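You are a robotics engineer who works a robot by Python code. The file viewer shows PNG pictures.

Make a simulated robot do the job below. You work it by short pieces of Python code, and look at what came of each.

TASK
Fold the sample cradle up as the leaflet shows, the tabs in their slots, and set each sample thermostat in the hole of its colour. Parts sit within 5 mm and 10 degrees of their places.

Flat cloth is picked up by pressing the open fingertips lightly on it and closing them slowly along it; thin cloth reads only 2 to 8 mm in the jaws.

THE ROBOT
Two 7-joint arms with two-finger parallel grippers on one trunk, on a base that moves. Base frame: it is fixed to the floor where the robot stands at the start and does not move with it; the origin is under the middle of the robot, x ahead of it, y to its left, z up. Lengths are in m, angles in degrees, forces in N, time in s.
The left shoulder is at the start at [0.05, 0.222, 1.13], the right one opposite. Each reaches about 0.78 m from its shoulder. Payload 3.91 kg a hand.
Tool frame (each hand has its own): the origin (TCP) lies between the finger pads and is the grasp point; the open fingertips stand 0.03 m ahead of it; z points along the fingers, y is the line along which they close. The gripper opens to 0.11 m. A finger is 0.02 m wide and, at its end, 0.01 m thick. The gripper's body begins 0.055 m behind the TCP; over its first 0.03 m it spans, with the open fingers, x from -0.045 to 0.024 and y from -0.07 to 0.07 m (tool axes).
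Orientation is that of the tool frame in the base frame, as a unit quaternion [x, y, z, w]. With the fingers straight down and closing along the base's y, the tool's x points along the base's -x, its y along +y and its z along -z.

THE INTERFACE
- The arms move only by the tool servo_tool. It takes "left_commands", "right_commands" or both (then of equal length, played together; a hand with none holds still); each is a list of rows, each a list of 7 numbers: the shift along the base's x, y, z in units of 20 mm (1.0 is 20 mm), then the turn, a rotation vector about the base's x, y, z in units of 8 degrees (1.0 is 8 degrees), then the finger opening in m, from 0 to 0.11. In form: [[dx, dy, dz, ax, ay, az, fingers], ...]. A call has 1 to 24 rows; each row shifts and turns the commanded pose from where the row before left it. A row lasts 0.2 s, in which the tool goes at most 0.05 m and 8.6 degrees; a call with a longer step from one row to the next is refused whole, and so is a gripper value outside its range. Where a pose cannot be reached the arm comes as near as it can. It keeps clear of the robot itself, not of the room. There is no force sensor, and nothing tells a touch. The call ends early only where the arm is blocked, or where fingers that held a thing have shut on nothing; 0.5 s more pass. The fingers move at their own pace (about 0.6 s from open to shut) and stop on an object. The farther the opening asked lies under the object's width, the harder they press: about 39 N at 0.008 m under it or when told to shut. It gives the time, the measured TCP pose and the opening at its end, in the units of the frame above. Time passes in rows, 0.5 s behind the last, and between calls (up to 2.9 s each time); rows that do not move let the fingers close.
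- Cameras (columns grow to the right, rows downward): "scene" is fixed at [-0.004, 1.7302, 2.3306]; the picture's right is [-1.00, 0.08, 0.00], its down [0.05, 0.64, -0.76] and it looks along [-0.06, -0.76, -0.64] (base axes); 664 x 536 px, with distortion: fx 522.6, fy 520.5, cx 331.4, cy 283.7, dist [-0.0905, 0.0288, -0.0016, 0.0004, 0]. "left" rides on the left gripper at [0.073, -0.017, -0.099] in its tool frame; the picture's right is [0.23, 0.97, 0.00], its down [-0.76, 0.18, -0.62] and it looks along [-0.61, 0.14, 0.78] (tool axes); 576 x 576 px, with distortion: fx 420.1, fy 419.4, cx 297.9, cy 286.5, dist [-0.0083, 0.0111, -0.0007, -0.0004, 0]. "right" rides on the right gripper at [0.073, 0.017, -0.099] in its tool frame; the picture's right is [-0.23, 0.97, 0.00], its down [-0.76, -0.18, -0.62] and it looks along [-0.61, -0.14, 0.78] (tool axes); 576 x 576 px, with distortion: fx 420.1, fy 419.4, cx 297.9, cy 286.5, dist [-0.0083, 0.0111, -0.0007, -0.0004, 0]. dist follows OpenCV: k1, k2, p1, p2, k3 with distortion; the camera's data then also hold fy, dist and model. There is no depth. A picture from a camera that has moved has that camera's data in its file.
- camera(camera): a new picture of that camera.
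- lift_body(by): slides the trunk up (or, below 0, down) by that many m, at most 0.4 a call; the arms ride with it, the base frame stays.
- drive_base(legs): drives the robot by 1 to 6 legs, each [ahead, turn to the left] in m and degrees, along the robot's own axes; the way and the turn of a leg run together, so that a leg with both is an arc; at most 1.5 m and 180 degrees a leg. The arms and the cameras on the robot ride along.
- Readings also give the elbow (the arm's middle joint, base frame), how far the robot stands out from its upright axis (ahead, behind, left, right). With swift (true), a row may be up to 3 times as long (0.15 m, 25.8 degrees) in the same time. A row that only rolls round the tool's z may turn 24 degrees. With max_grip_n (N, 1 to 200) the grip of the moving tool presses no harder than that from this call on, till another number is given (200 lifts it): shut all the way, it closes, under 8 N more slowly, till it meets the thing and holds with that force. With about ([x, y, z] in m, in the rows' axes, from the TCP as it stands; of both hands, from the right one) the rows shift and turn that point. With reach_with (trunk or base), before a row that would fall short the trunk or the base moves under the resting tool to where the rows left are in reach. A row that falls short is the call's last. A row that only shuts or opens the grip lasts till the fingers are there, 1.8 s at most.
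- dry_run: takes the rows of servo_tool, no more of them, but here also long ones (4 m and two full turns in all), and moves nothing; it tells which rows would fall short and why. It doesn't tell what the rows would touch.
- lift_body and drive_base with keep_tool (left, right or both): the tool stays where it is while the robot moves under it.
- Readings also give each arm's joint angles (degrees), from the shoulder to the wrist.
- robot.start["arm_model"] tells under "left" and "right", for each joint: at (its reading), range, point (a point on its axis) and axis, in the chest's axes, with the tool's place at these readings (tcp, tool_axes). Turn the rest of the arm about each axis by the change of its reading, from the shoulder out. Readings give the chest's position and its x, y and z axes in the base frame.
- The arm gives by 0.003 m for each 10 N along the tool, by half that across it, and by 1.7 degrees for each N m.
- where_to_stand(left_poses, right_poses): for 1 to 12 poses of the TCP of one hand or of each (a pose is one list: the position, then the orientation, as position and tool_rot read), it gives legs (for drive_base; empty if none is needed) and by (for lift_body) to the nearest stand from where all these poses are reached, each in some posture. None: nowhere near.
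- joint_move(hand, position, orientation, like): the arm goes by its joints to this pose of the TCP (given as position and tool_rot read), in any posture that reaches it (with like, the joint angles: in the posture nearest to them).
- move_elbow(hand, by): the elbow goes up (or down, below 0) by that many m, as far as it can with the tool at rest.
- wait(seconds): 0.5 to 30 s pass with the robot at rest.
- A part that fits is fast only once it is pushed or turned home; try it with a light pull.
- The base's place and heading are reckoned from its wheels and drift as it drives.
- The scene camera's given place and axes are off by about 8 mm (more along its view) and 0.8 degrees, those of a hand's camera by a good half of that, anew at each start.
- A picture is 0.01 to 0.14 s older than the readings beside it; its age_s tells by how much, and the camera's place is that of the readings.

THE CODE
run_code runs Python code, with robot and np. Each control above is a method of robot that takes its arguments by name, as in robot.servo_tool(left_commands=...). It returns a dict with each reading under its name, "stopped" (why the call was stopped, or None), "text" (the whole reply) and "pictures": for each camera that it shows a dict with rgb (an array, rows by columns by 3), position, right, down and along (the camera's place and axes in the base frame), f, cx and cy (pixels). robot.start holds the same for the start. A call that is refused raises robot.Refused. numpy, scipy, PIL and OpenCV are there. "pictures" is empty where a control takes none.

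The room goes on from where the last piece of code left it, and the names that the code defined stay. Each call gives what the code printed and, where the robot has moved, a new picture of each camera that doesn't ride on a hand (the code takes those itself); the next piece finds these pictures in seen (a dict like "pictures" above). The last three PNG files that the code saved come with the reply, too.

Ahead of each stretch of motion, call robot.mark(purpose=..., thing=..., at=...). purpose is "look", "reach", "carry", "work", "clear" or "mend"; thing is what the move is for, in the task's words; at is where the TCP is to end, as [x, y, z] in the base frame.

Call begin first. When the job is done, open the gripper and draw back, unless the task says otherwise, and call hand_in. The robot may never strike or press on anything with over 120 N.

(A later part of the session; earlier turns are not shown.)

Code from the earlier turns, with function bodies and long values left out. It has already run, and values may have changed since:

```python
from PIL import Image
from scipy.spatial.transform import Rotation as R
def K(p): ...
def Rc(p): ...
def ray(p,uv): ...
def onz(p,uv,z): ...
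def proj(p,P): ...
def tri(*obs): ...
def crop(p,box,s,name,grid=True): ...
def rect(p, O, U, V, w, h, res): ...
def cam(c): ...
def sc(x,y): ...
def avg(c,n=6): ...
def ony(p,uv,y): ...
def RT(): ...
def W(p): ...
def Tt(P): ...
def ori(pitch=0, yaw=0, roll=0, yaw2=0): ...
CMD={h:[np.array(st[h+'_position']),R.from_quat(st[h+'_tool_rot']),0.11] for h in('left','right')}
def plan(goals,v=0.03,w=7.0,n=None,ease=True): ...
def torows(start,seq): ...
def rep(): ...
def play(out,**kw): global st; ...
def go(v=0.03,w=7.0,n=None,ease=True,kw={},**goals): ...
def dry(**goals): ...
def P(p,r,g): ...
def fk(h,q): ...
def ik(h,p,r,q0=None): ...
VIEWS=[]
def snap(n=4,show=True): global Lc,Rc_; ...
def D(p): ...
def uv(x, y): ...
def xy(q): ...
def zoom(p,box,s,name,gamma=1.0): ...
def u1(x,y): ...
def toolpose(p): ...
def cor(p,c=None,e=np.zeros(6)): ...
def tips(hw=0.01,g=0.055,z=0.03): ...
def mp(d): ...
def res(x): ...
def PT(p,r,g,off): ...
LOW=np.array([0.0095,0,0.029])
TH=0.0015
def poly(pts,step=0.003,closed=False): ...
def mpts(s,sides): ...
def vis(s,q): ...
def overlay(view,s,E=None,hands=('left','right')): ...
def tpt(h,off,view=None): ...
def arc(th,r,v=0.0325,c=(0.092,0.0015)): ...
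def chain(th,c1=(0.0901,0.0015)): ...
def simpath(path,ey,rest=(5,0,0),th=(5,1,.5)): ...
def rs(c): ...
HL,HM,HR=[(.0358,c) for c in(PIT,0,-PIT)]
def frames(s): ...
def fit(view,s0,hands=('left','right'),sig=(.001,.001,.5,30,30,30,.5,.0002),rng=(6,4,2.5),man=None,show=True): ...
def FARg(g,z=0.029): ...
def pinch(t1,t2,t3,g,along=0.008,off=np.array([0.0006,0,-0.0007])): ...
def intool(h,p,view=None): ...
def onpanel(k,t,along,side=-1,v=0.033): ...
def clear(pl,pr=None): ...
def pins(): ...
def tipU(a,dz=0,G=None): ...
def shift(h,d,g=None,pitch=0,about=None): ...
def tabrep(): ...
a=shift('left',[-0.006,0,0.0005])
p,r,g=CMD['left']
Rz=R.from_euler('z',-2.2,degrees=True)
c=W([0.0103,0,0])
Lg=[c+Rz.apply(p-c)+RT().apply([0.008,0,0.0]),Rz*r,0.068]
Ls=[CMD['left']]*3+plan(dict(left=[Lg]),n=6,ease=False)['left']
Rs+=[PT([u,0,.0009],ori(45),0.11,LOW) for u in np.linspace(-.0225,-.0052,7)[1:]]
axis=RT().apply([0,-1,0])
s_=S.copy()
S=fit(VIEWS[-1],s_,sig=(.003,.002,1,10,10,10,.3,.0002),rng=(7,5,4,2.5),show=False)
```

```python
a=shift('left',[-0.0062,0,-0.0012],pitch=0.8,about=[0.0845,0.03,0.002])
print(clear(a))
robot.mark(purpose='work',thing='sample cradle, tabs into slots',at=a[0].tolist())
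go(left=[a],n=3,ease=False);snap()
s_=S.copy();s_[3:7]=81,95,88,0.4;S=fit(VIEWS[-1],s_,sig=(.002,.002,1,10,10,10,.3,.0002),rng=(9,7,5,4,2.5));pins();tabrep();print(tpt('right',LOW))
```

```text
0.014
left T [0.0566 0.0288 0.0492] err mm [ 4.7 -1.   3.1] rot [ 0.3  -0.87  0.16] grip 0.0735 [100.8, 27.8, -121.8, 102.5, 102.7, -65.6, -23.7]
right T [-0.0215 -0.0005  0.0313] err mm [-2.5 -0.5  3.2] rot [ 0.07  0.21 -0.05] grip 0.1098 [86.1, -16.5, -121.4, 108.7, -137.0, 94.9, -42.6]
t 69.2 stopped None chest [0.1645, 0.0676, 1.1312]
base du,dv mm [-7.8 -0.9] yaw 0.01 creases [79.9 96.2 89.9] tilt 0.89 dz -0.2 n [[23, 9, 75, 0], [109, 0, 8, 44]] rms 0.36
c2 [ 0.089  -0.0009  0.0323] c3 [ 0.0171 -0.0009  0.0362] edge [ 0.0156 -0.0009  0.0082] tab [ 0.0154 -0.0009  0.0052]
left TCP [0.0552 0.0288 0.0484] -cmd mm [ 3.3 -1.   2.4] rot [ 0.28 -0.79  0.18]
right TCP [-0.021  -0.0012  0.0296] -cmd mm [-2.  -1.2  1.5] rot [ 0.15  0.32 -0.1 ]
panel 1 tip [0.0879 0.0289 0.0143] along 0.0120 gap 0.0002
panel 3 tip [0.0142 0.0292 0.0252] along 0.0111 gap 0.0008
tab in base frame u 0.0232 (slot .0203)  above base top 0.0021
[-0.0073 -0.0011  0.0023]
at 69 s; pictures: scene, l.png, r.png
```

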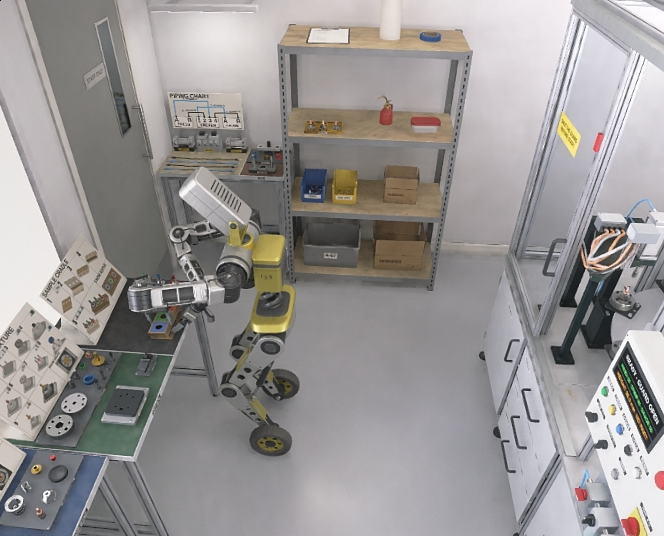

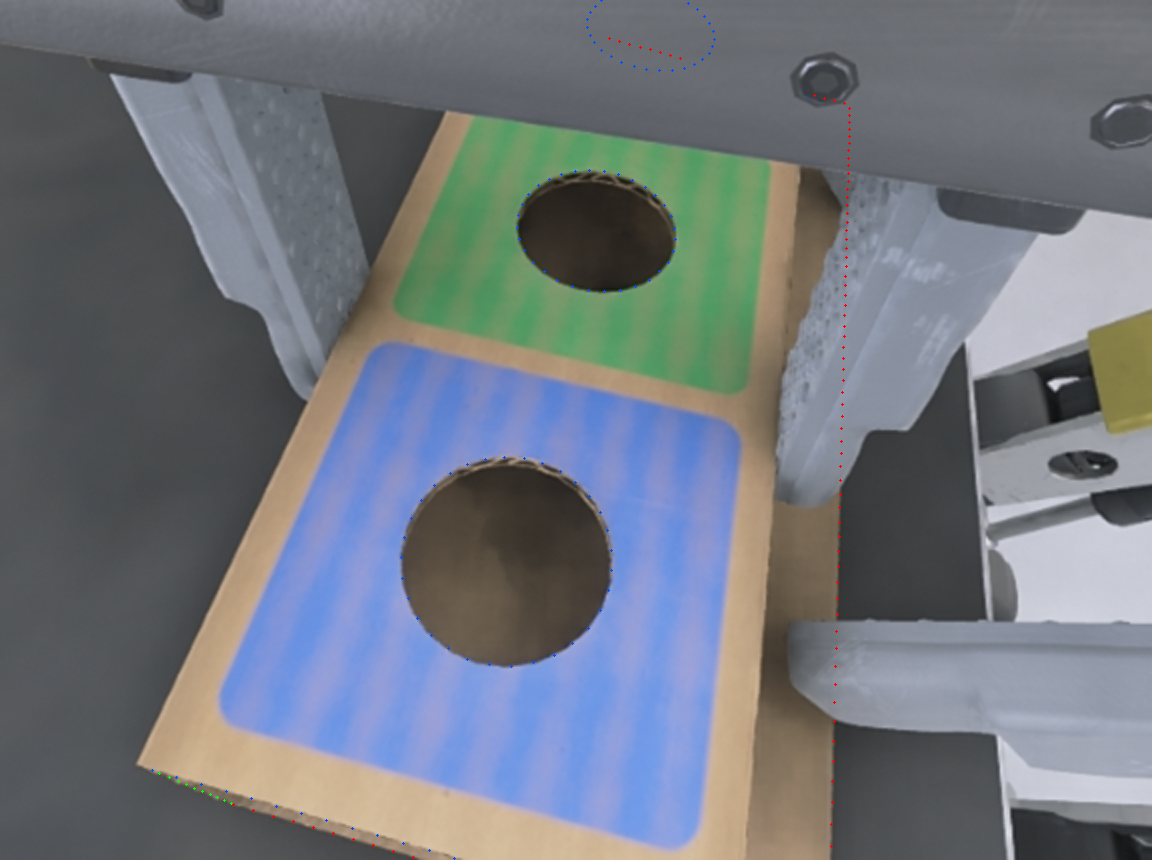

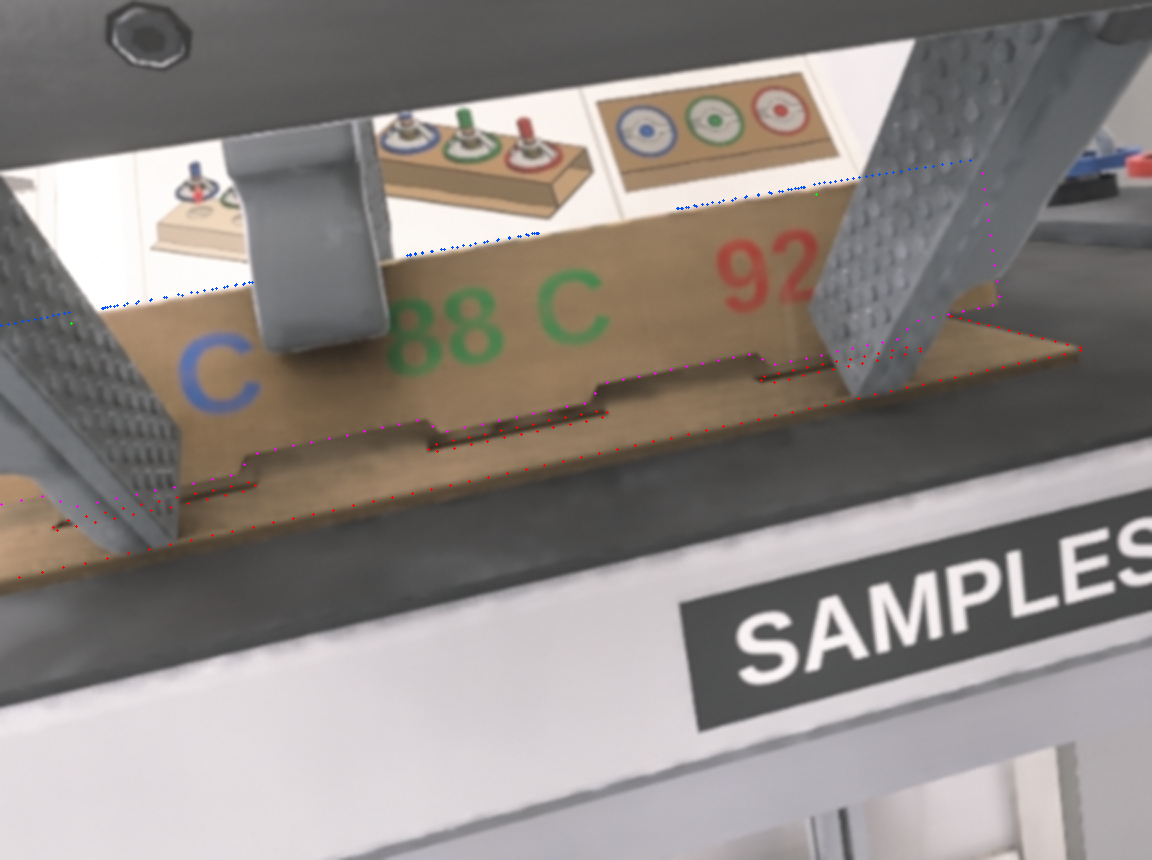

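```python
a=shift('left',[0,0,0.0],g=0.0742)
go(left=[a,a],n=1,ease=False);snap()
s_=S.copy();s_[5]-=4;S=fit(VIEWS[-1],s_,sig=(.002,.002,1,10,10,10,.3,.0002),rng=(9,7,5,4,2.5));pins();tabrep();print(tpt('right',LOW))
```

```text
left T [0.0549 0.0294 0.0478] err mm [ 2.9 -0.3  1.7] rot [-0.04 -0.57  0.35] grip 0.0756 [100.5, 27.9, -121.7, 102.4, 102.9, -65.5, -23.9]
right T [-0.0215 -0.0003  0.0314] err mm [-2.5 -0.3  3.3] rot [-0.09  0.3   0.01] grip 0.1098 [86.1, -16.6, -121.4, 108.8, -137.0, 94.9, -42.7]
t 70.3 stopped None chest [0.1644, 0.0676, 1.1312]
base du,dv mm [-6.9  0.7] yaw 0.16 creases [82.1 99.1 85.9] tilt 0.96 dz -0.2 n [[26, 10, 4, 0], [87, 0, 0, 0]] rms 0.33
c2 [0.0888 0.001  0.0326] c3 [0.0168 0.0008 0.03  ] edge [0.0158 0.0008 0.002 ] tab [ 0.0157  0.0008 -0.001 ]
left TCP [0.0549 0.03   0.0467] -cmd mm [3.  0.3 0.7] rot [ 0.23 -0.46  0.15]
right TCP [-0.0208  0.0004  0.0296] -cmd mm [-1.8  0.4  1.4] rot [0.11 0.15 0.15]
panel 1 tip [0.0883 0.0301 0.0123] along 0.0097 gap 0.0006
panel 3 tip [0.0126 0.0304 0.0239] along 0.0062 gap 0.0024
tab in base frame u 0.0225 (slot .0203)  above base top -0.0042
[-0.0071  0.0005  0.0023]
at 70 s; pictures: scene, l.png, r.png
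```

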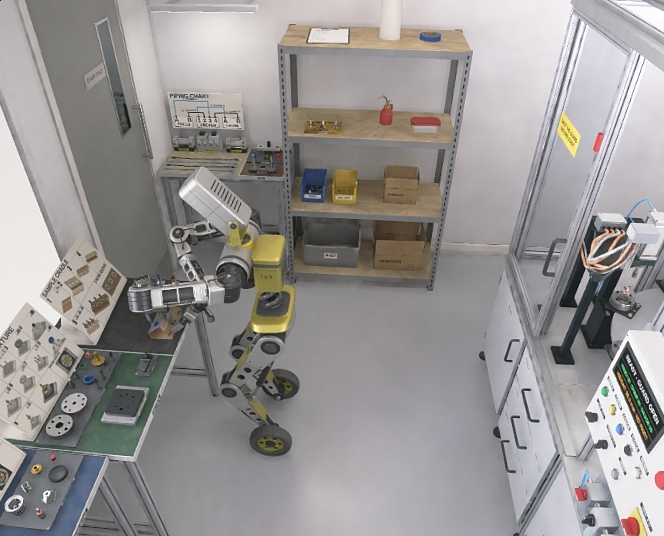

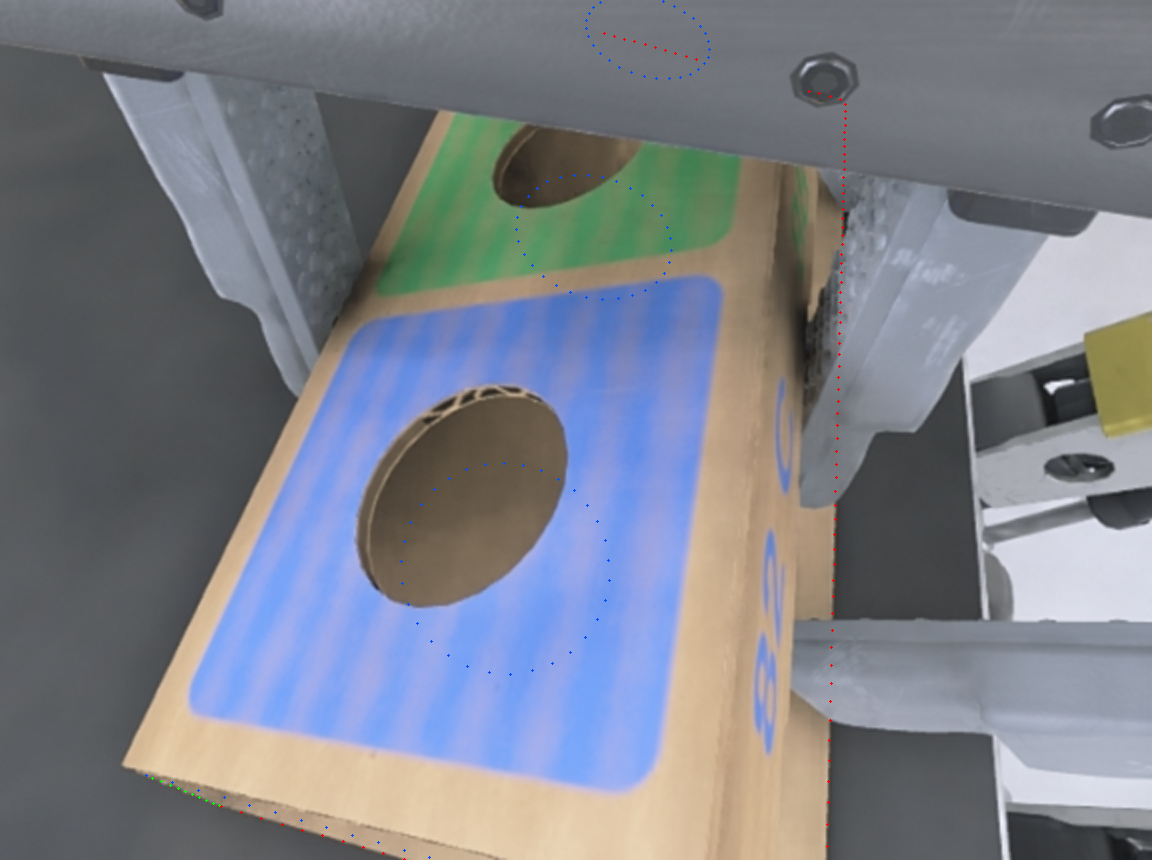

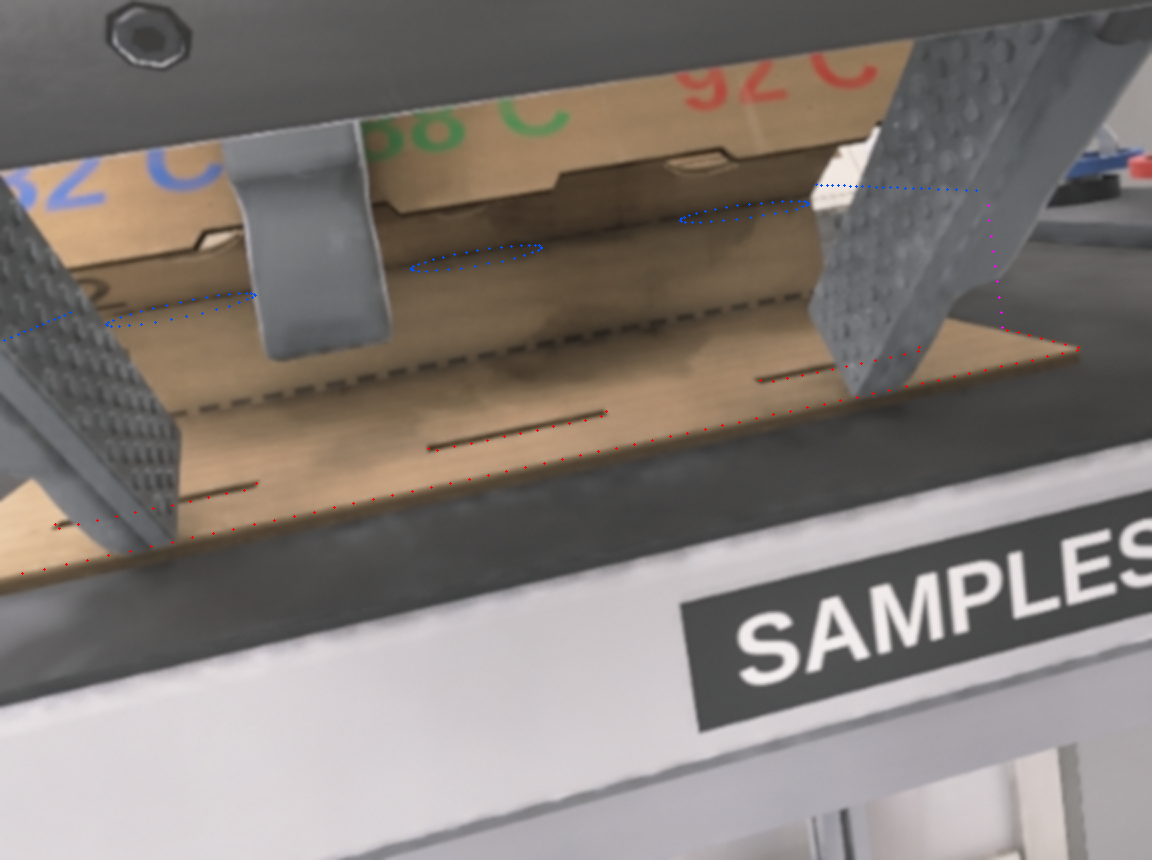

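```python
s_=VIEWS[-2]['s'].copy();s_[3:6]=81,68,80
S=fit(VIEWS[-1],s_,rng=(3,2.5),man=[('right',3,(.031,.0145,-1),(400,214)),('right',3,(.031,-.0145,-1),(555,187)),('right',3,(.028,.0163,-1),(388,201)),('right',3,(.028,-.0163,-1),(561,172)),('right',3,(.028,-.0477,-1),(724,148)),('right',3,(.028,.0477,-1),(200,230)),('left',2,(*HL,-1),(462,494))]);pins();tabrep()
F=frames(S);print('edge in tool',intool('left',F[3][0]+.028*F[3][1]+.03*F[3][2]-TH*F[3][3]))
```

```text
base du,dv mm [-7.   0.4] yaw 0.19 creases [79.8 64.9 98.3] tilt 0.83 dz -0.2 n [[22, 4, 45, 15], [116, 6, 17, 42]] rms 0.42
c2 [0.0898 0.0007 0.0322] c3 [0.0304 0.0005 0.0729] edge [0.0181 0.0005 0.0478] tab [0.0168 0.0005 0.0451]
left TCP [0.0548 0.0298 0.0468] -cmd mm [2.8 0.1 0.8] rot [ 0.17 -0.46  0.2 ]
right TCP [-0.021   0.      0.0296] -cmd mm [-2.   0.   1.4] rot [0.09 0.14 0.09]
panel 1 tip [0.0882 0.0299 0.0123] along 0.0101 gap 0.0002
panel 3 tip [0.0125 0.0301 0.024 ] along 0.0518 gap -0.0070
tab in base frame u 0.0245 (slot .0203)  above base top 0.0420
edge in tool [ 0.0005 -0.0379  0.0042]
at 70 s; pictures: l.png, r.png
```

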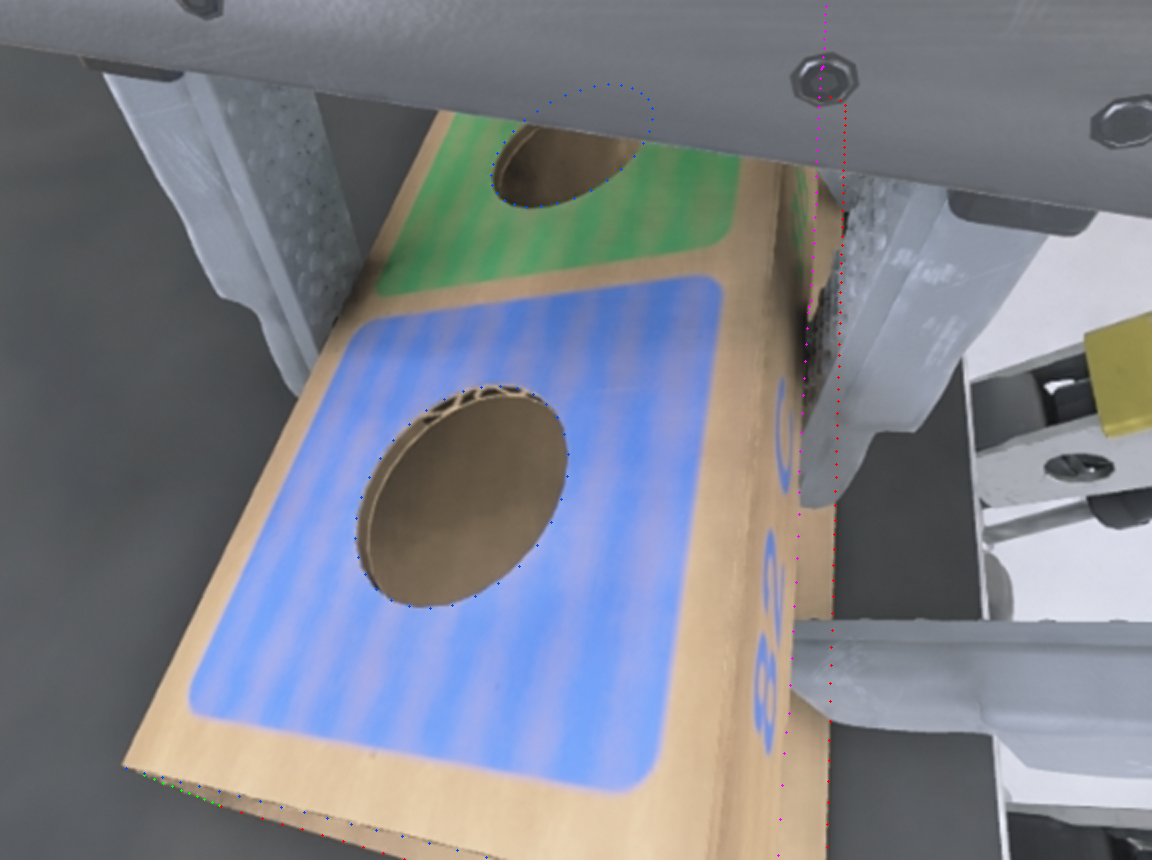

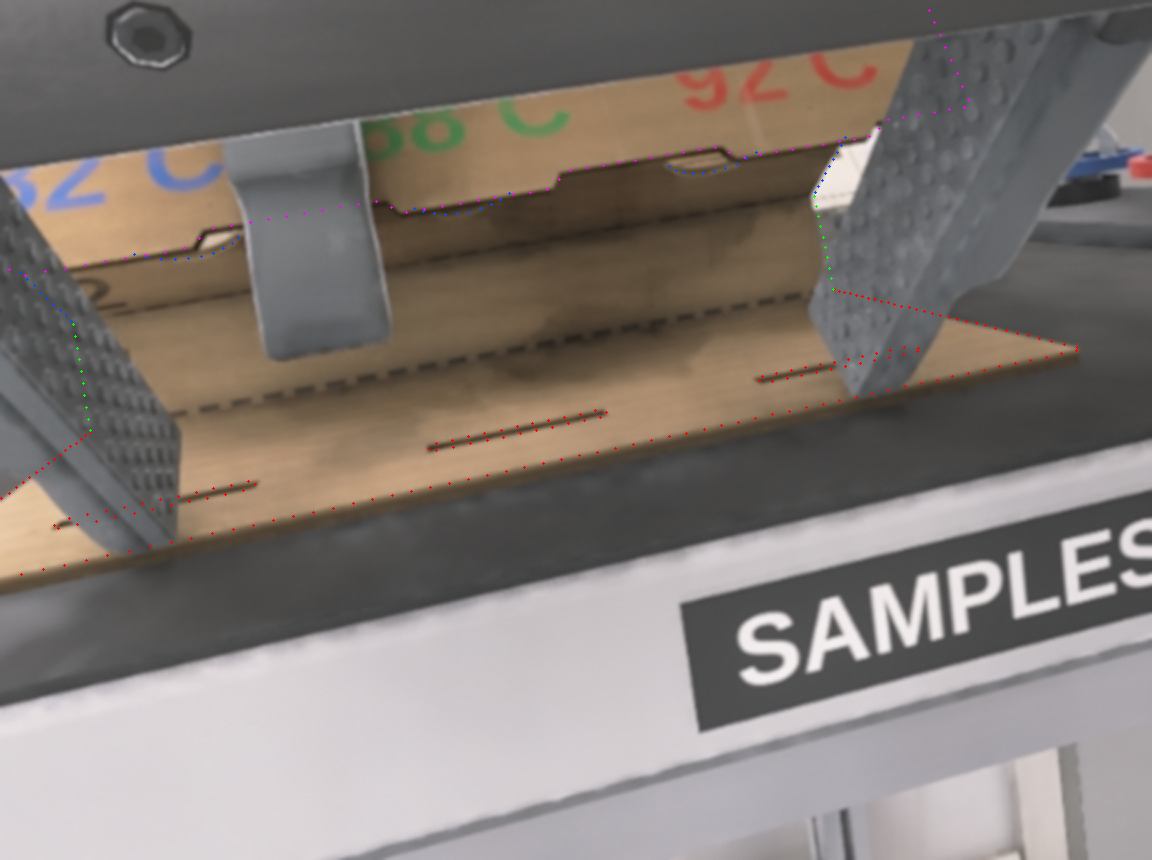

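```python
wp=[PT([0.0872,0.031,0.0118],ori(-22,-90),0.094,FARg(0.094)),PT([0.087,0.031,0.012],ori(-42,-90),0.099,FARg(0.099))]
print([float(clear(p)) for p in wp])
robot.mark(purpose='mend',thing='sample cradle, both walls',at=wp[-1][0].tolist())
go(left=wp,w=4.5);snap()
s_=S.copy();s_[3:6]=74,62,68;S=fit(VIEWS[-1],s_,sig=(.002,.001,.5,30,30,5,.5,.0002),rng=(14,10,8,6,4,2.5));pins()
```

```text
[0.018, 0.036]
left T [0.0722 0.0305 0.0674] err mm [ 3.  -0.5  0.4] rot [ 0.08 -0.37  0.15] grip 0.0994 [90.9, 16.9, -117.3, 66.6, 131.1, -96.5, -48.4]
right T [-0.0209  0.001   0.0307] err mm [-1.9  1.   2.6] rot [0.05 0.21 0.31] grip 0.1099 [86.3, -16.5, -121.2, 109.0, -137.0, 94.8, -42.9]
t 72.4 stopped None chest [0.1637, 0.0672, 1.1305]
base du,dv mm [-6.4  0.6] yaw 0.47 creases [68.1 60.6 77.6] tilt 1.57 dz -0.2 n [[13, 10, 76, 8], [118, 6, 48, 0]] rms 0.41
c2 [0.0959 0.0014 0.032 ] c3 [0.0493 0.0011 0.0869] edge [0.0246 0.0008 0.0738] tab [0.0219 0.0008 0.0723]
left TCP [0.0718 0.0305 0.0679] -cmd mm [ 2.5 -0.5  0.9] rot [ 0.05 -0.29  0.15]
right TCP [-0.0208 -0.0001  0.03  ] -cmd mm [-1.8 -0.1  1.9] rot [0.14 0.32 0.33]
panel 1 tip [0.0899 0.0306 0.0128] along 0.0100 gap -0.0003
panel 3 tip [0.015  0.0304 0.0796] along 0.0335 gap 0.0081
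at 72 s; pictures: scene, l.png, r.png
```

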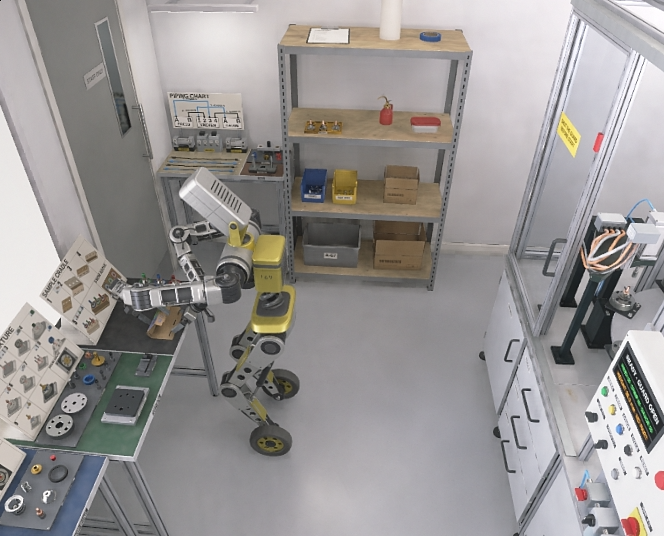

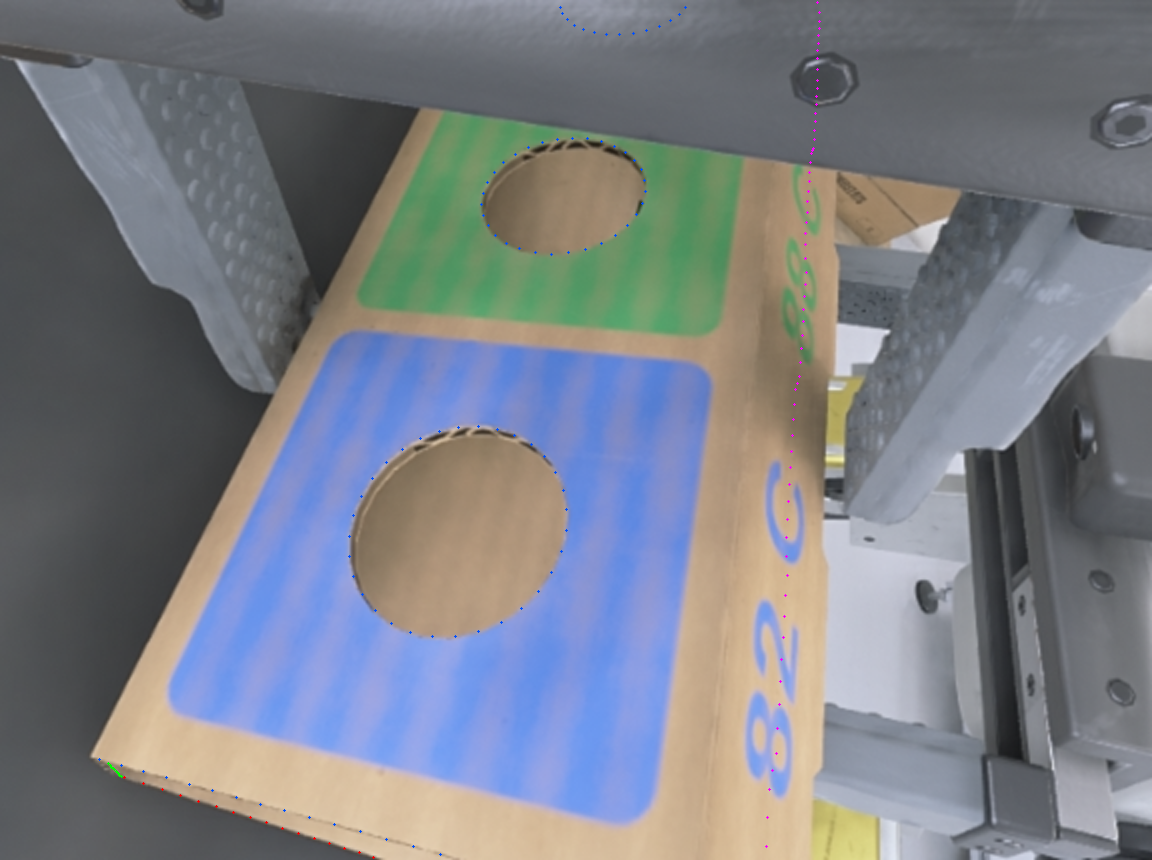

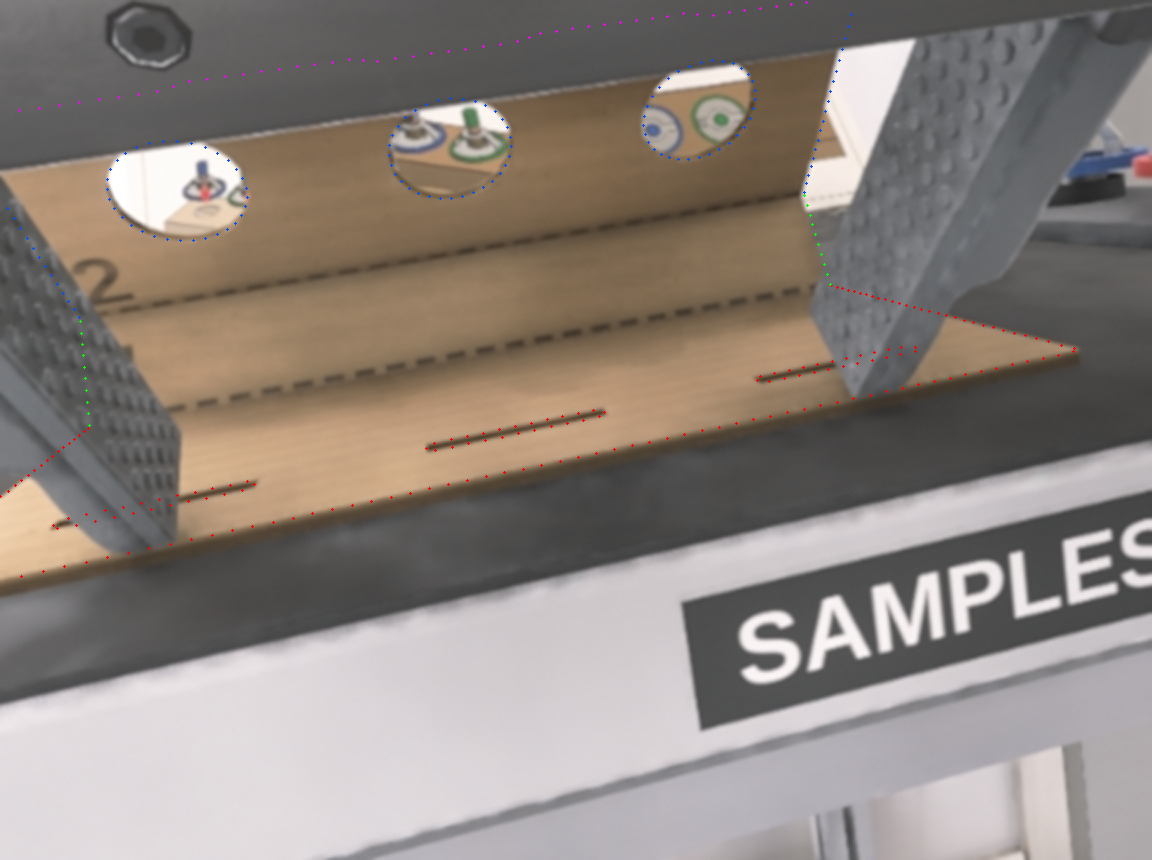

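```python
s_=S.copy();s_[5]=63
S=fit(VIEWS[-1],s_,rng=(3,2.5),show=False,man=[('left',3,(.028,.0477,-1),(823,547)),('left',3,(.028,.0803,-1),(814,778)),('left',2,(*HL,-1),(458,531))]);pins()
tf=tpt('left',FARg(0.0994));tn=onpanel(3,S[3:6],0.0225,v=0.03);ch=tn-tf;lean=np.degrees(np.arctan2(ch[2],-ch[0]));print(lean,np.linalg.norm(ch))
g1=np.linalg.norm(ch)-0.0005
a=PT([0.087,0.031,0.012],ori(-lean+0.3,-90),0.099,FARg(g1));b=[a[0],a[1],g1]
robot.mark(purpose='mend',thing='sample cradle, both walls',at=a[0].tolist())
play(dict(left=plan(dict(left=[a]),n=2,ease=False)['left']+[b]));snap()
S=fit(VIEWS[-1],S,sig=(.002,.001,.5,30,30,3,.5,.0002),rng=(8,6,4,2.5));pins()
```

```text
base du,dv mm [-6.5  0.6] yaw 0.47 creases [67.7 61.  65.7] tilt 1.60 dz -0.1 n [[13, 8, 75, 37], [117, 6, 44, 0]] rms 0.40
c2 [0.0961 0.0015 0.032 ] c3 [0.0495 0.0011 0.0869] edge [0.0226 0.0009 0.0792] tab [0.0197 0.0009 0.0784]
left TCP [0.0719 0.0305 0.0679] -cmd mm [ 2.7 -0.5  0.9] rot [ 0.11 -0.31  0.17]
right TCP [-0.0208 -0.      0.03  ] -cmd mm [-1.8 -0.   1.9] rot [0.14 0.29 0.33]
panel 1 tip [0.0901 0.0307 0.0128] along 0.0100 gap -0.0000
panel 3 tip [0.0151 0.0303 0.0796] along 0.0348 gap 0.0008
47.79475368444748 0.09362809155656186
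left T [0.0797 0.0301 0.0685] err mm [ 3.1 -0.9  2.2] rot [ 0.11 -0.4  -0.04] grip 0.0955 [87.9, 13.2, -116.7, 57.2, 133.2, -103.5, -52.0]
right T [-0.0206  0.001   0.0307] err mm [-1.7  1.   2.6] rot [-0.06  0.2   0.27] grip 0.1099 [86.3, -16.5, -121.2, 109.0, -137.0, 94.8, -42.9]
t 73.7 stopped None chest [0.1636, 0.0672, 1.1305]
base du,dv mm [-6.8  0.7] yaw 0.36 creases [66.8 62.1 65.5] tilt 1.76 dz -0.0 n [[32, 9, 75, 41], [118, 6, 46, 0]] rms 0.37
c2 [0.0961 0.0014 0.0322] c3 [0.0493 0.0011 0.0869] edge [0.0224 0.0009 0.0791] tab [0.0195 0.0009 0.0783]
left TCP [0.0785 0.0305 0.0679] -cmd mm [ 2.  -0.5  1.6] rot [ 0.07 -0.44  0.06]
right TCP [-0.0208  0.      0.03  ] -cmd mm [-1.8  0.   1.9] rot [0.15 0.26 0.24]
panel 1 tip [0.0902 0.0306 0.0128] along 0.0098 gap 0.0002
panel 3 tip [0.0245 0.0304 0.0835] along 0.0247 gap 0.0021
at 74 s; pictures: scene, l.png, r.png
```

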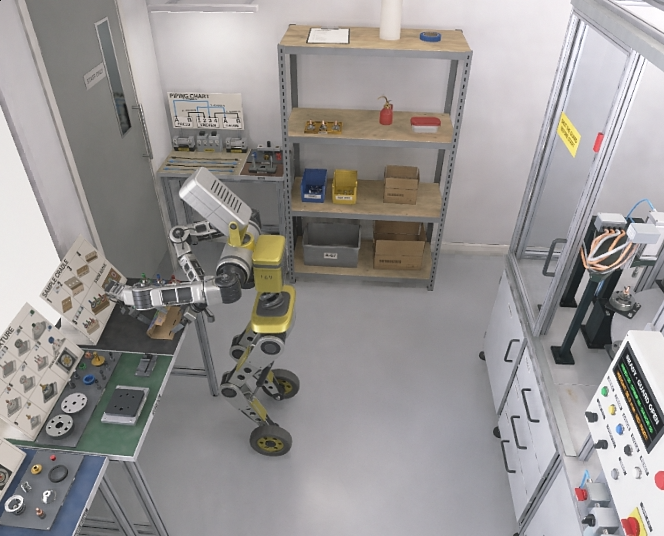

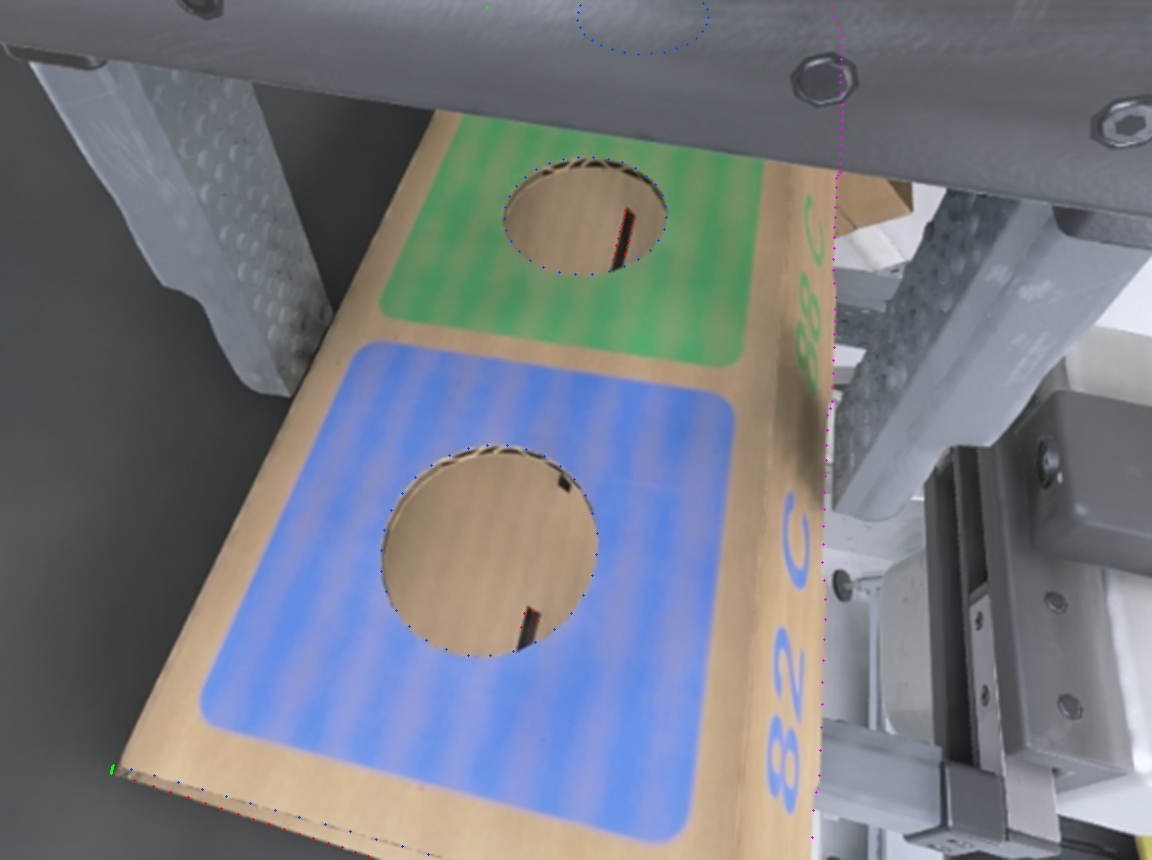

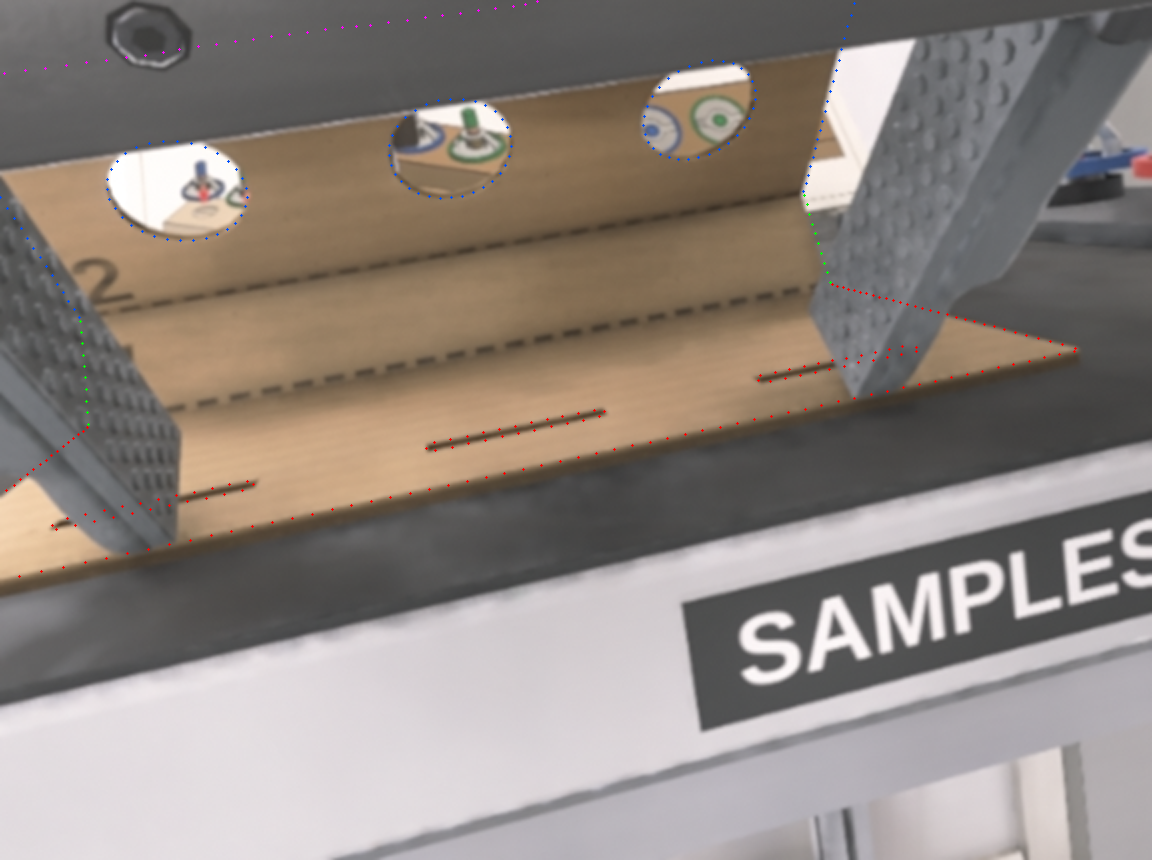

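```python
def pinpose(t,tilt,a1=0.010,a3=0.022,off=(-0.003,0,-0.001),gc=None):
    s=S.copy();s[3:6]=t;s[6]=tilt;F=frames(s)
    pf=F[1][0]+a1*F[1][1]+.030*F[1][2]-TH*F[1][3];pn=F[3][0]+a3*F[3][1]+.030*F[3][2]-TH*F[3][3];ch=pn-pf
    g=np.linalg.norm(ch)-0.0005;lean=np.degrees(np.arctan2(ch[2],-ch[0]))
    return PT(pf+off,ori(-lean+0.4,-90,yaw2=0.2),g-0.0025 if gc is None else gc,FARg(g)),g,lean
Ls=[]
for t,tl in[((67,66,69.5),1.6),((67.5,70.5,74),1.3),((68.5,75,78.5),1.0),((70,79.5,83),0.7)]:
    p,g,l=pinpose(t,tl);Ls.append(p);print(round(g,4),round(l,1),p[2],clear(p))
for p,gc in zip(Ls,(0.0898,0.0865,0.0833,0.080)): p[2]=gc
robot.mark(purpose='work',thing='sample cradle, both walls',at=Ls[-1][0].tolist())
play(dict(left=Ls),max_grip_n=25);snap()
s_=S.copy();s_[3:7]=70,79.5,83,0.7;S=fit(VIEWS[-1],s_,sig=(.002,.001,.5,30,30,10,.5,.0002),rng=(10,8,6,4,2.5));pins();tabrep()
def tabd():
    F=frames(S);print('tab distance from crease 1: %.4f (want .0717)'%np.linalg.norm(F[3][0]+F[3][1]*.031-F[1][0]))
tabd()
```

```text
0.0901 43.9 0.0876469487996372 0.046
0.0871 39.1 0.08462839963344487 0.044
0.084 33.9 0.08151334848220572 0.036
0.0808 28.2 0.07832098844991185 0.028
left T [0.0661 0.0306 0.0565] err mm [ 2.1 -0.7  1.2] rot [ 0.18 -0.47  0.1 ] grip 0.0803 [95.3, 22.7, -118.8, 82.8, 121.8, -81.1, -40.5]
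right T [-0.0213  0.0011  0.0307] err mm [-2.3  1.1  2.6] rot [-0.01  0.31  0.42] grip 0.1099 [86.1, -16.6, -121.5, 108.9, -137.2, 94.7, -42.9]
t 74.9 stopped None chest [0.1656, 0.0673, 1.1307]
base du,dv mm [-7.6  1.2] yaw 0.61 creases [70.9 76.3 89. ] tilt 0.91 dz 0.0 n [[8, 10, 75, 0], [120, 6, 15, 49]] rms 0.38
c2 [0.0937 0.0023 0.0315] c3 [0.0326 0.0016 0.0696] edge [0.0174 0.0015 0.0461] tab [0.0158 0.0014 0.0435]
left TCP [0.066  0.0311 0.0568] -cmd mm [ 1.9 -0.1  1.5] rot [ 0.06 -0.5   0.09]
right TCP [-0.0215  0.0005  0.03  ] -cmd mm [-2.5  0.5  1.9] rot [0.11 0.34 0.42]
panel 1 tip [0.0888 0.0313 0.0124] along 0.0104 gap 0.0001
panel 3 tip [0.0166 0.0309 0.0497] along 0.0253 gap 0.0009
tab in base frame u 0.0241 (slot .0203)  above base top 0.0401
tab distance from crease 1: 0.0797 (want .0717)
at 75 s; pictures: scene, l.png, r.png
```

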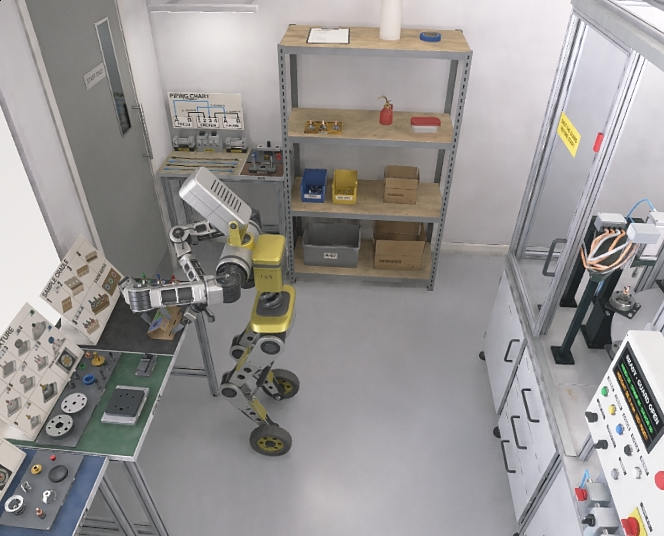

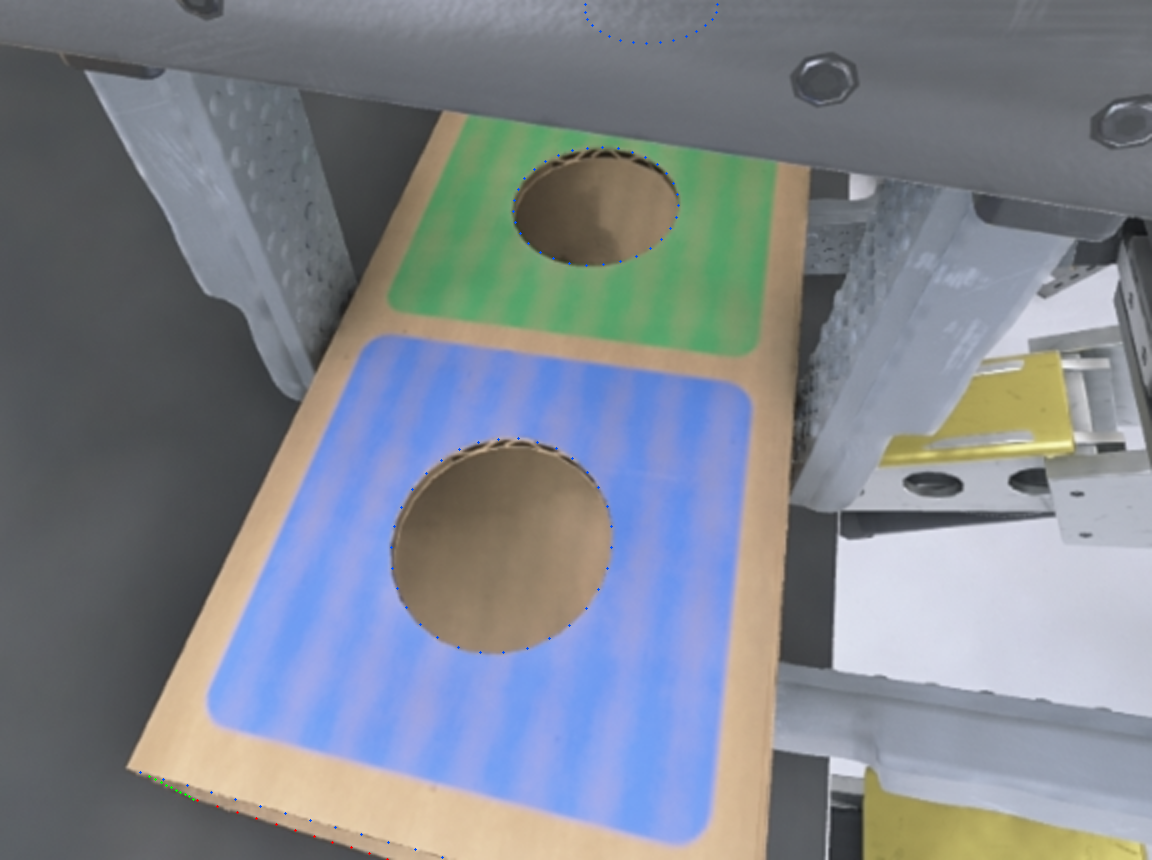

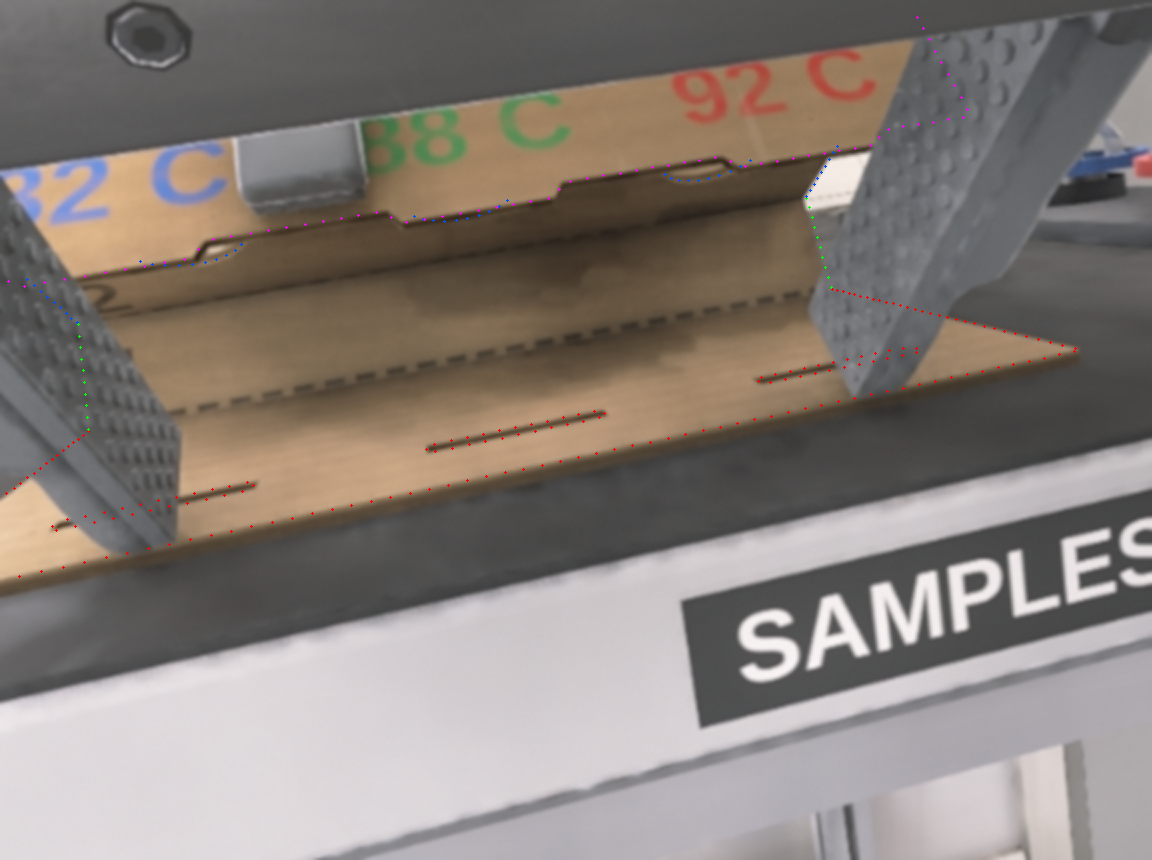

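```python
def inR(view):
    q=cor(view['left'],e=view['E'][0]);tp,Rt=view['right']['Tfit'];q=dict(q)
    q['position']=Rt.inv().apply(q['position']-tp)
    for k in('right','down','along'): q[k]=Rt.inv().apply(q[k])
    return q
idx=[(i,np.round(v['s'][3:6])) for i,v in enumerate(VIEWS) if 's' in v];print(idx)
i107=[i for i,s in idx if s[0]==107][0];i31=[i for i,s in idx if s[1]>130][0]
A,B,C,Dv=inR(VIEWS[-3]),inR(VIEWS[-2]),inR(VIEWS[i107]),inR(VIEWS[i31])
print('lens',tri((A,uv(1083,430)),(B,uv(1046,460)),(C,uv(828,420))))
print('rail screw',tri((A,uv(1121,692)),(B,uv(1069,708)),(C,uv(816,649)),(Dv,uv(893,657))))
print('rail corner',tri((B,uv(1012,750)),(C,uv(768,690)),(Dv,uv(846,696))))
Image.fromarray(D(VIEWS[i107]['left'])).crop((350,130,576,430)).resize((904,1200),Image.BICUBIC).save('a.png')
pf=pinpose((94,86,94),0.3,.0104,.0253,off=(-0.004,0,-0.0015));print(pf[1:],clear(pf[0]));dry(left=[pf[0]])
```

```text
[(3, array([0., 0., 0.])), (4, array([-0., -0.,  2.])), (5, array([-0., -0.,  2.])), (6, array([0., 0., 0.])), (7, array([0., 0., 0.])), (8, array([ 1., -0.,  2.])), (9, array([13., 10.,  4.])), (10, array([ 4., -2.,  3.])), (11, array([22., 14.,  3.])), (12, array([ 13., 135.,  -1.])), (13, array([13., 71.,  1.])), (14, array([14., 69., -1.])), (15, array([ 8., 52., 74.])), (16, array([10., 65., 35.])), (17, array([10., 83., 33.])), (18, array([11., 69., 37.])), (19, array([ -0.,  72., 121.])), (20, array([ 7., 69., 66.])), (21, array([ 32.,  69., 103.])), (22, array([77., 70., 93.])), (23, array([107.,  40., 100.])), (24, array([53., 60., 64.])), (25, array([71., 59., 64.])), (26, array([53., 93., 95.])), (27, array([ 70., 104.,  89.])), (28, array([ 71., 103.,  89.])), (29, array([ 73., 101.,  89.])), (30, array([80., 96., 90.])), (31, array([80., 65., 98.])),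 (32, array([68., 61., 66.])), (33, array([67., 62., 66.])), (34, array([71., 76., 89.]))]
lens (array([-0.0398,  0.0016, -0.059 ]), [[1.2, 0.7], [-0.6, -0.1], [-0.3, -0.6]])
rail screw (array([-0.0119,  0.0421, -0.0712]), [[-0.4, 0.0], [0.2, 1.1], [-2.7, -0.9], [3.1, -0.3]])
rail corner (array([ 0.0069,  0.0479, -0.0674]), [[-0.1, 1.3], [-2.3, 0.1], [2.5, -1.4]])
(np.float64(0.0743276790770839), np.float64(-4.8190721685306155)) 0.0
every row is in reach
at 75 s; pictures: scene, a.png
```

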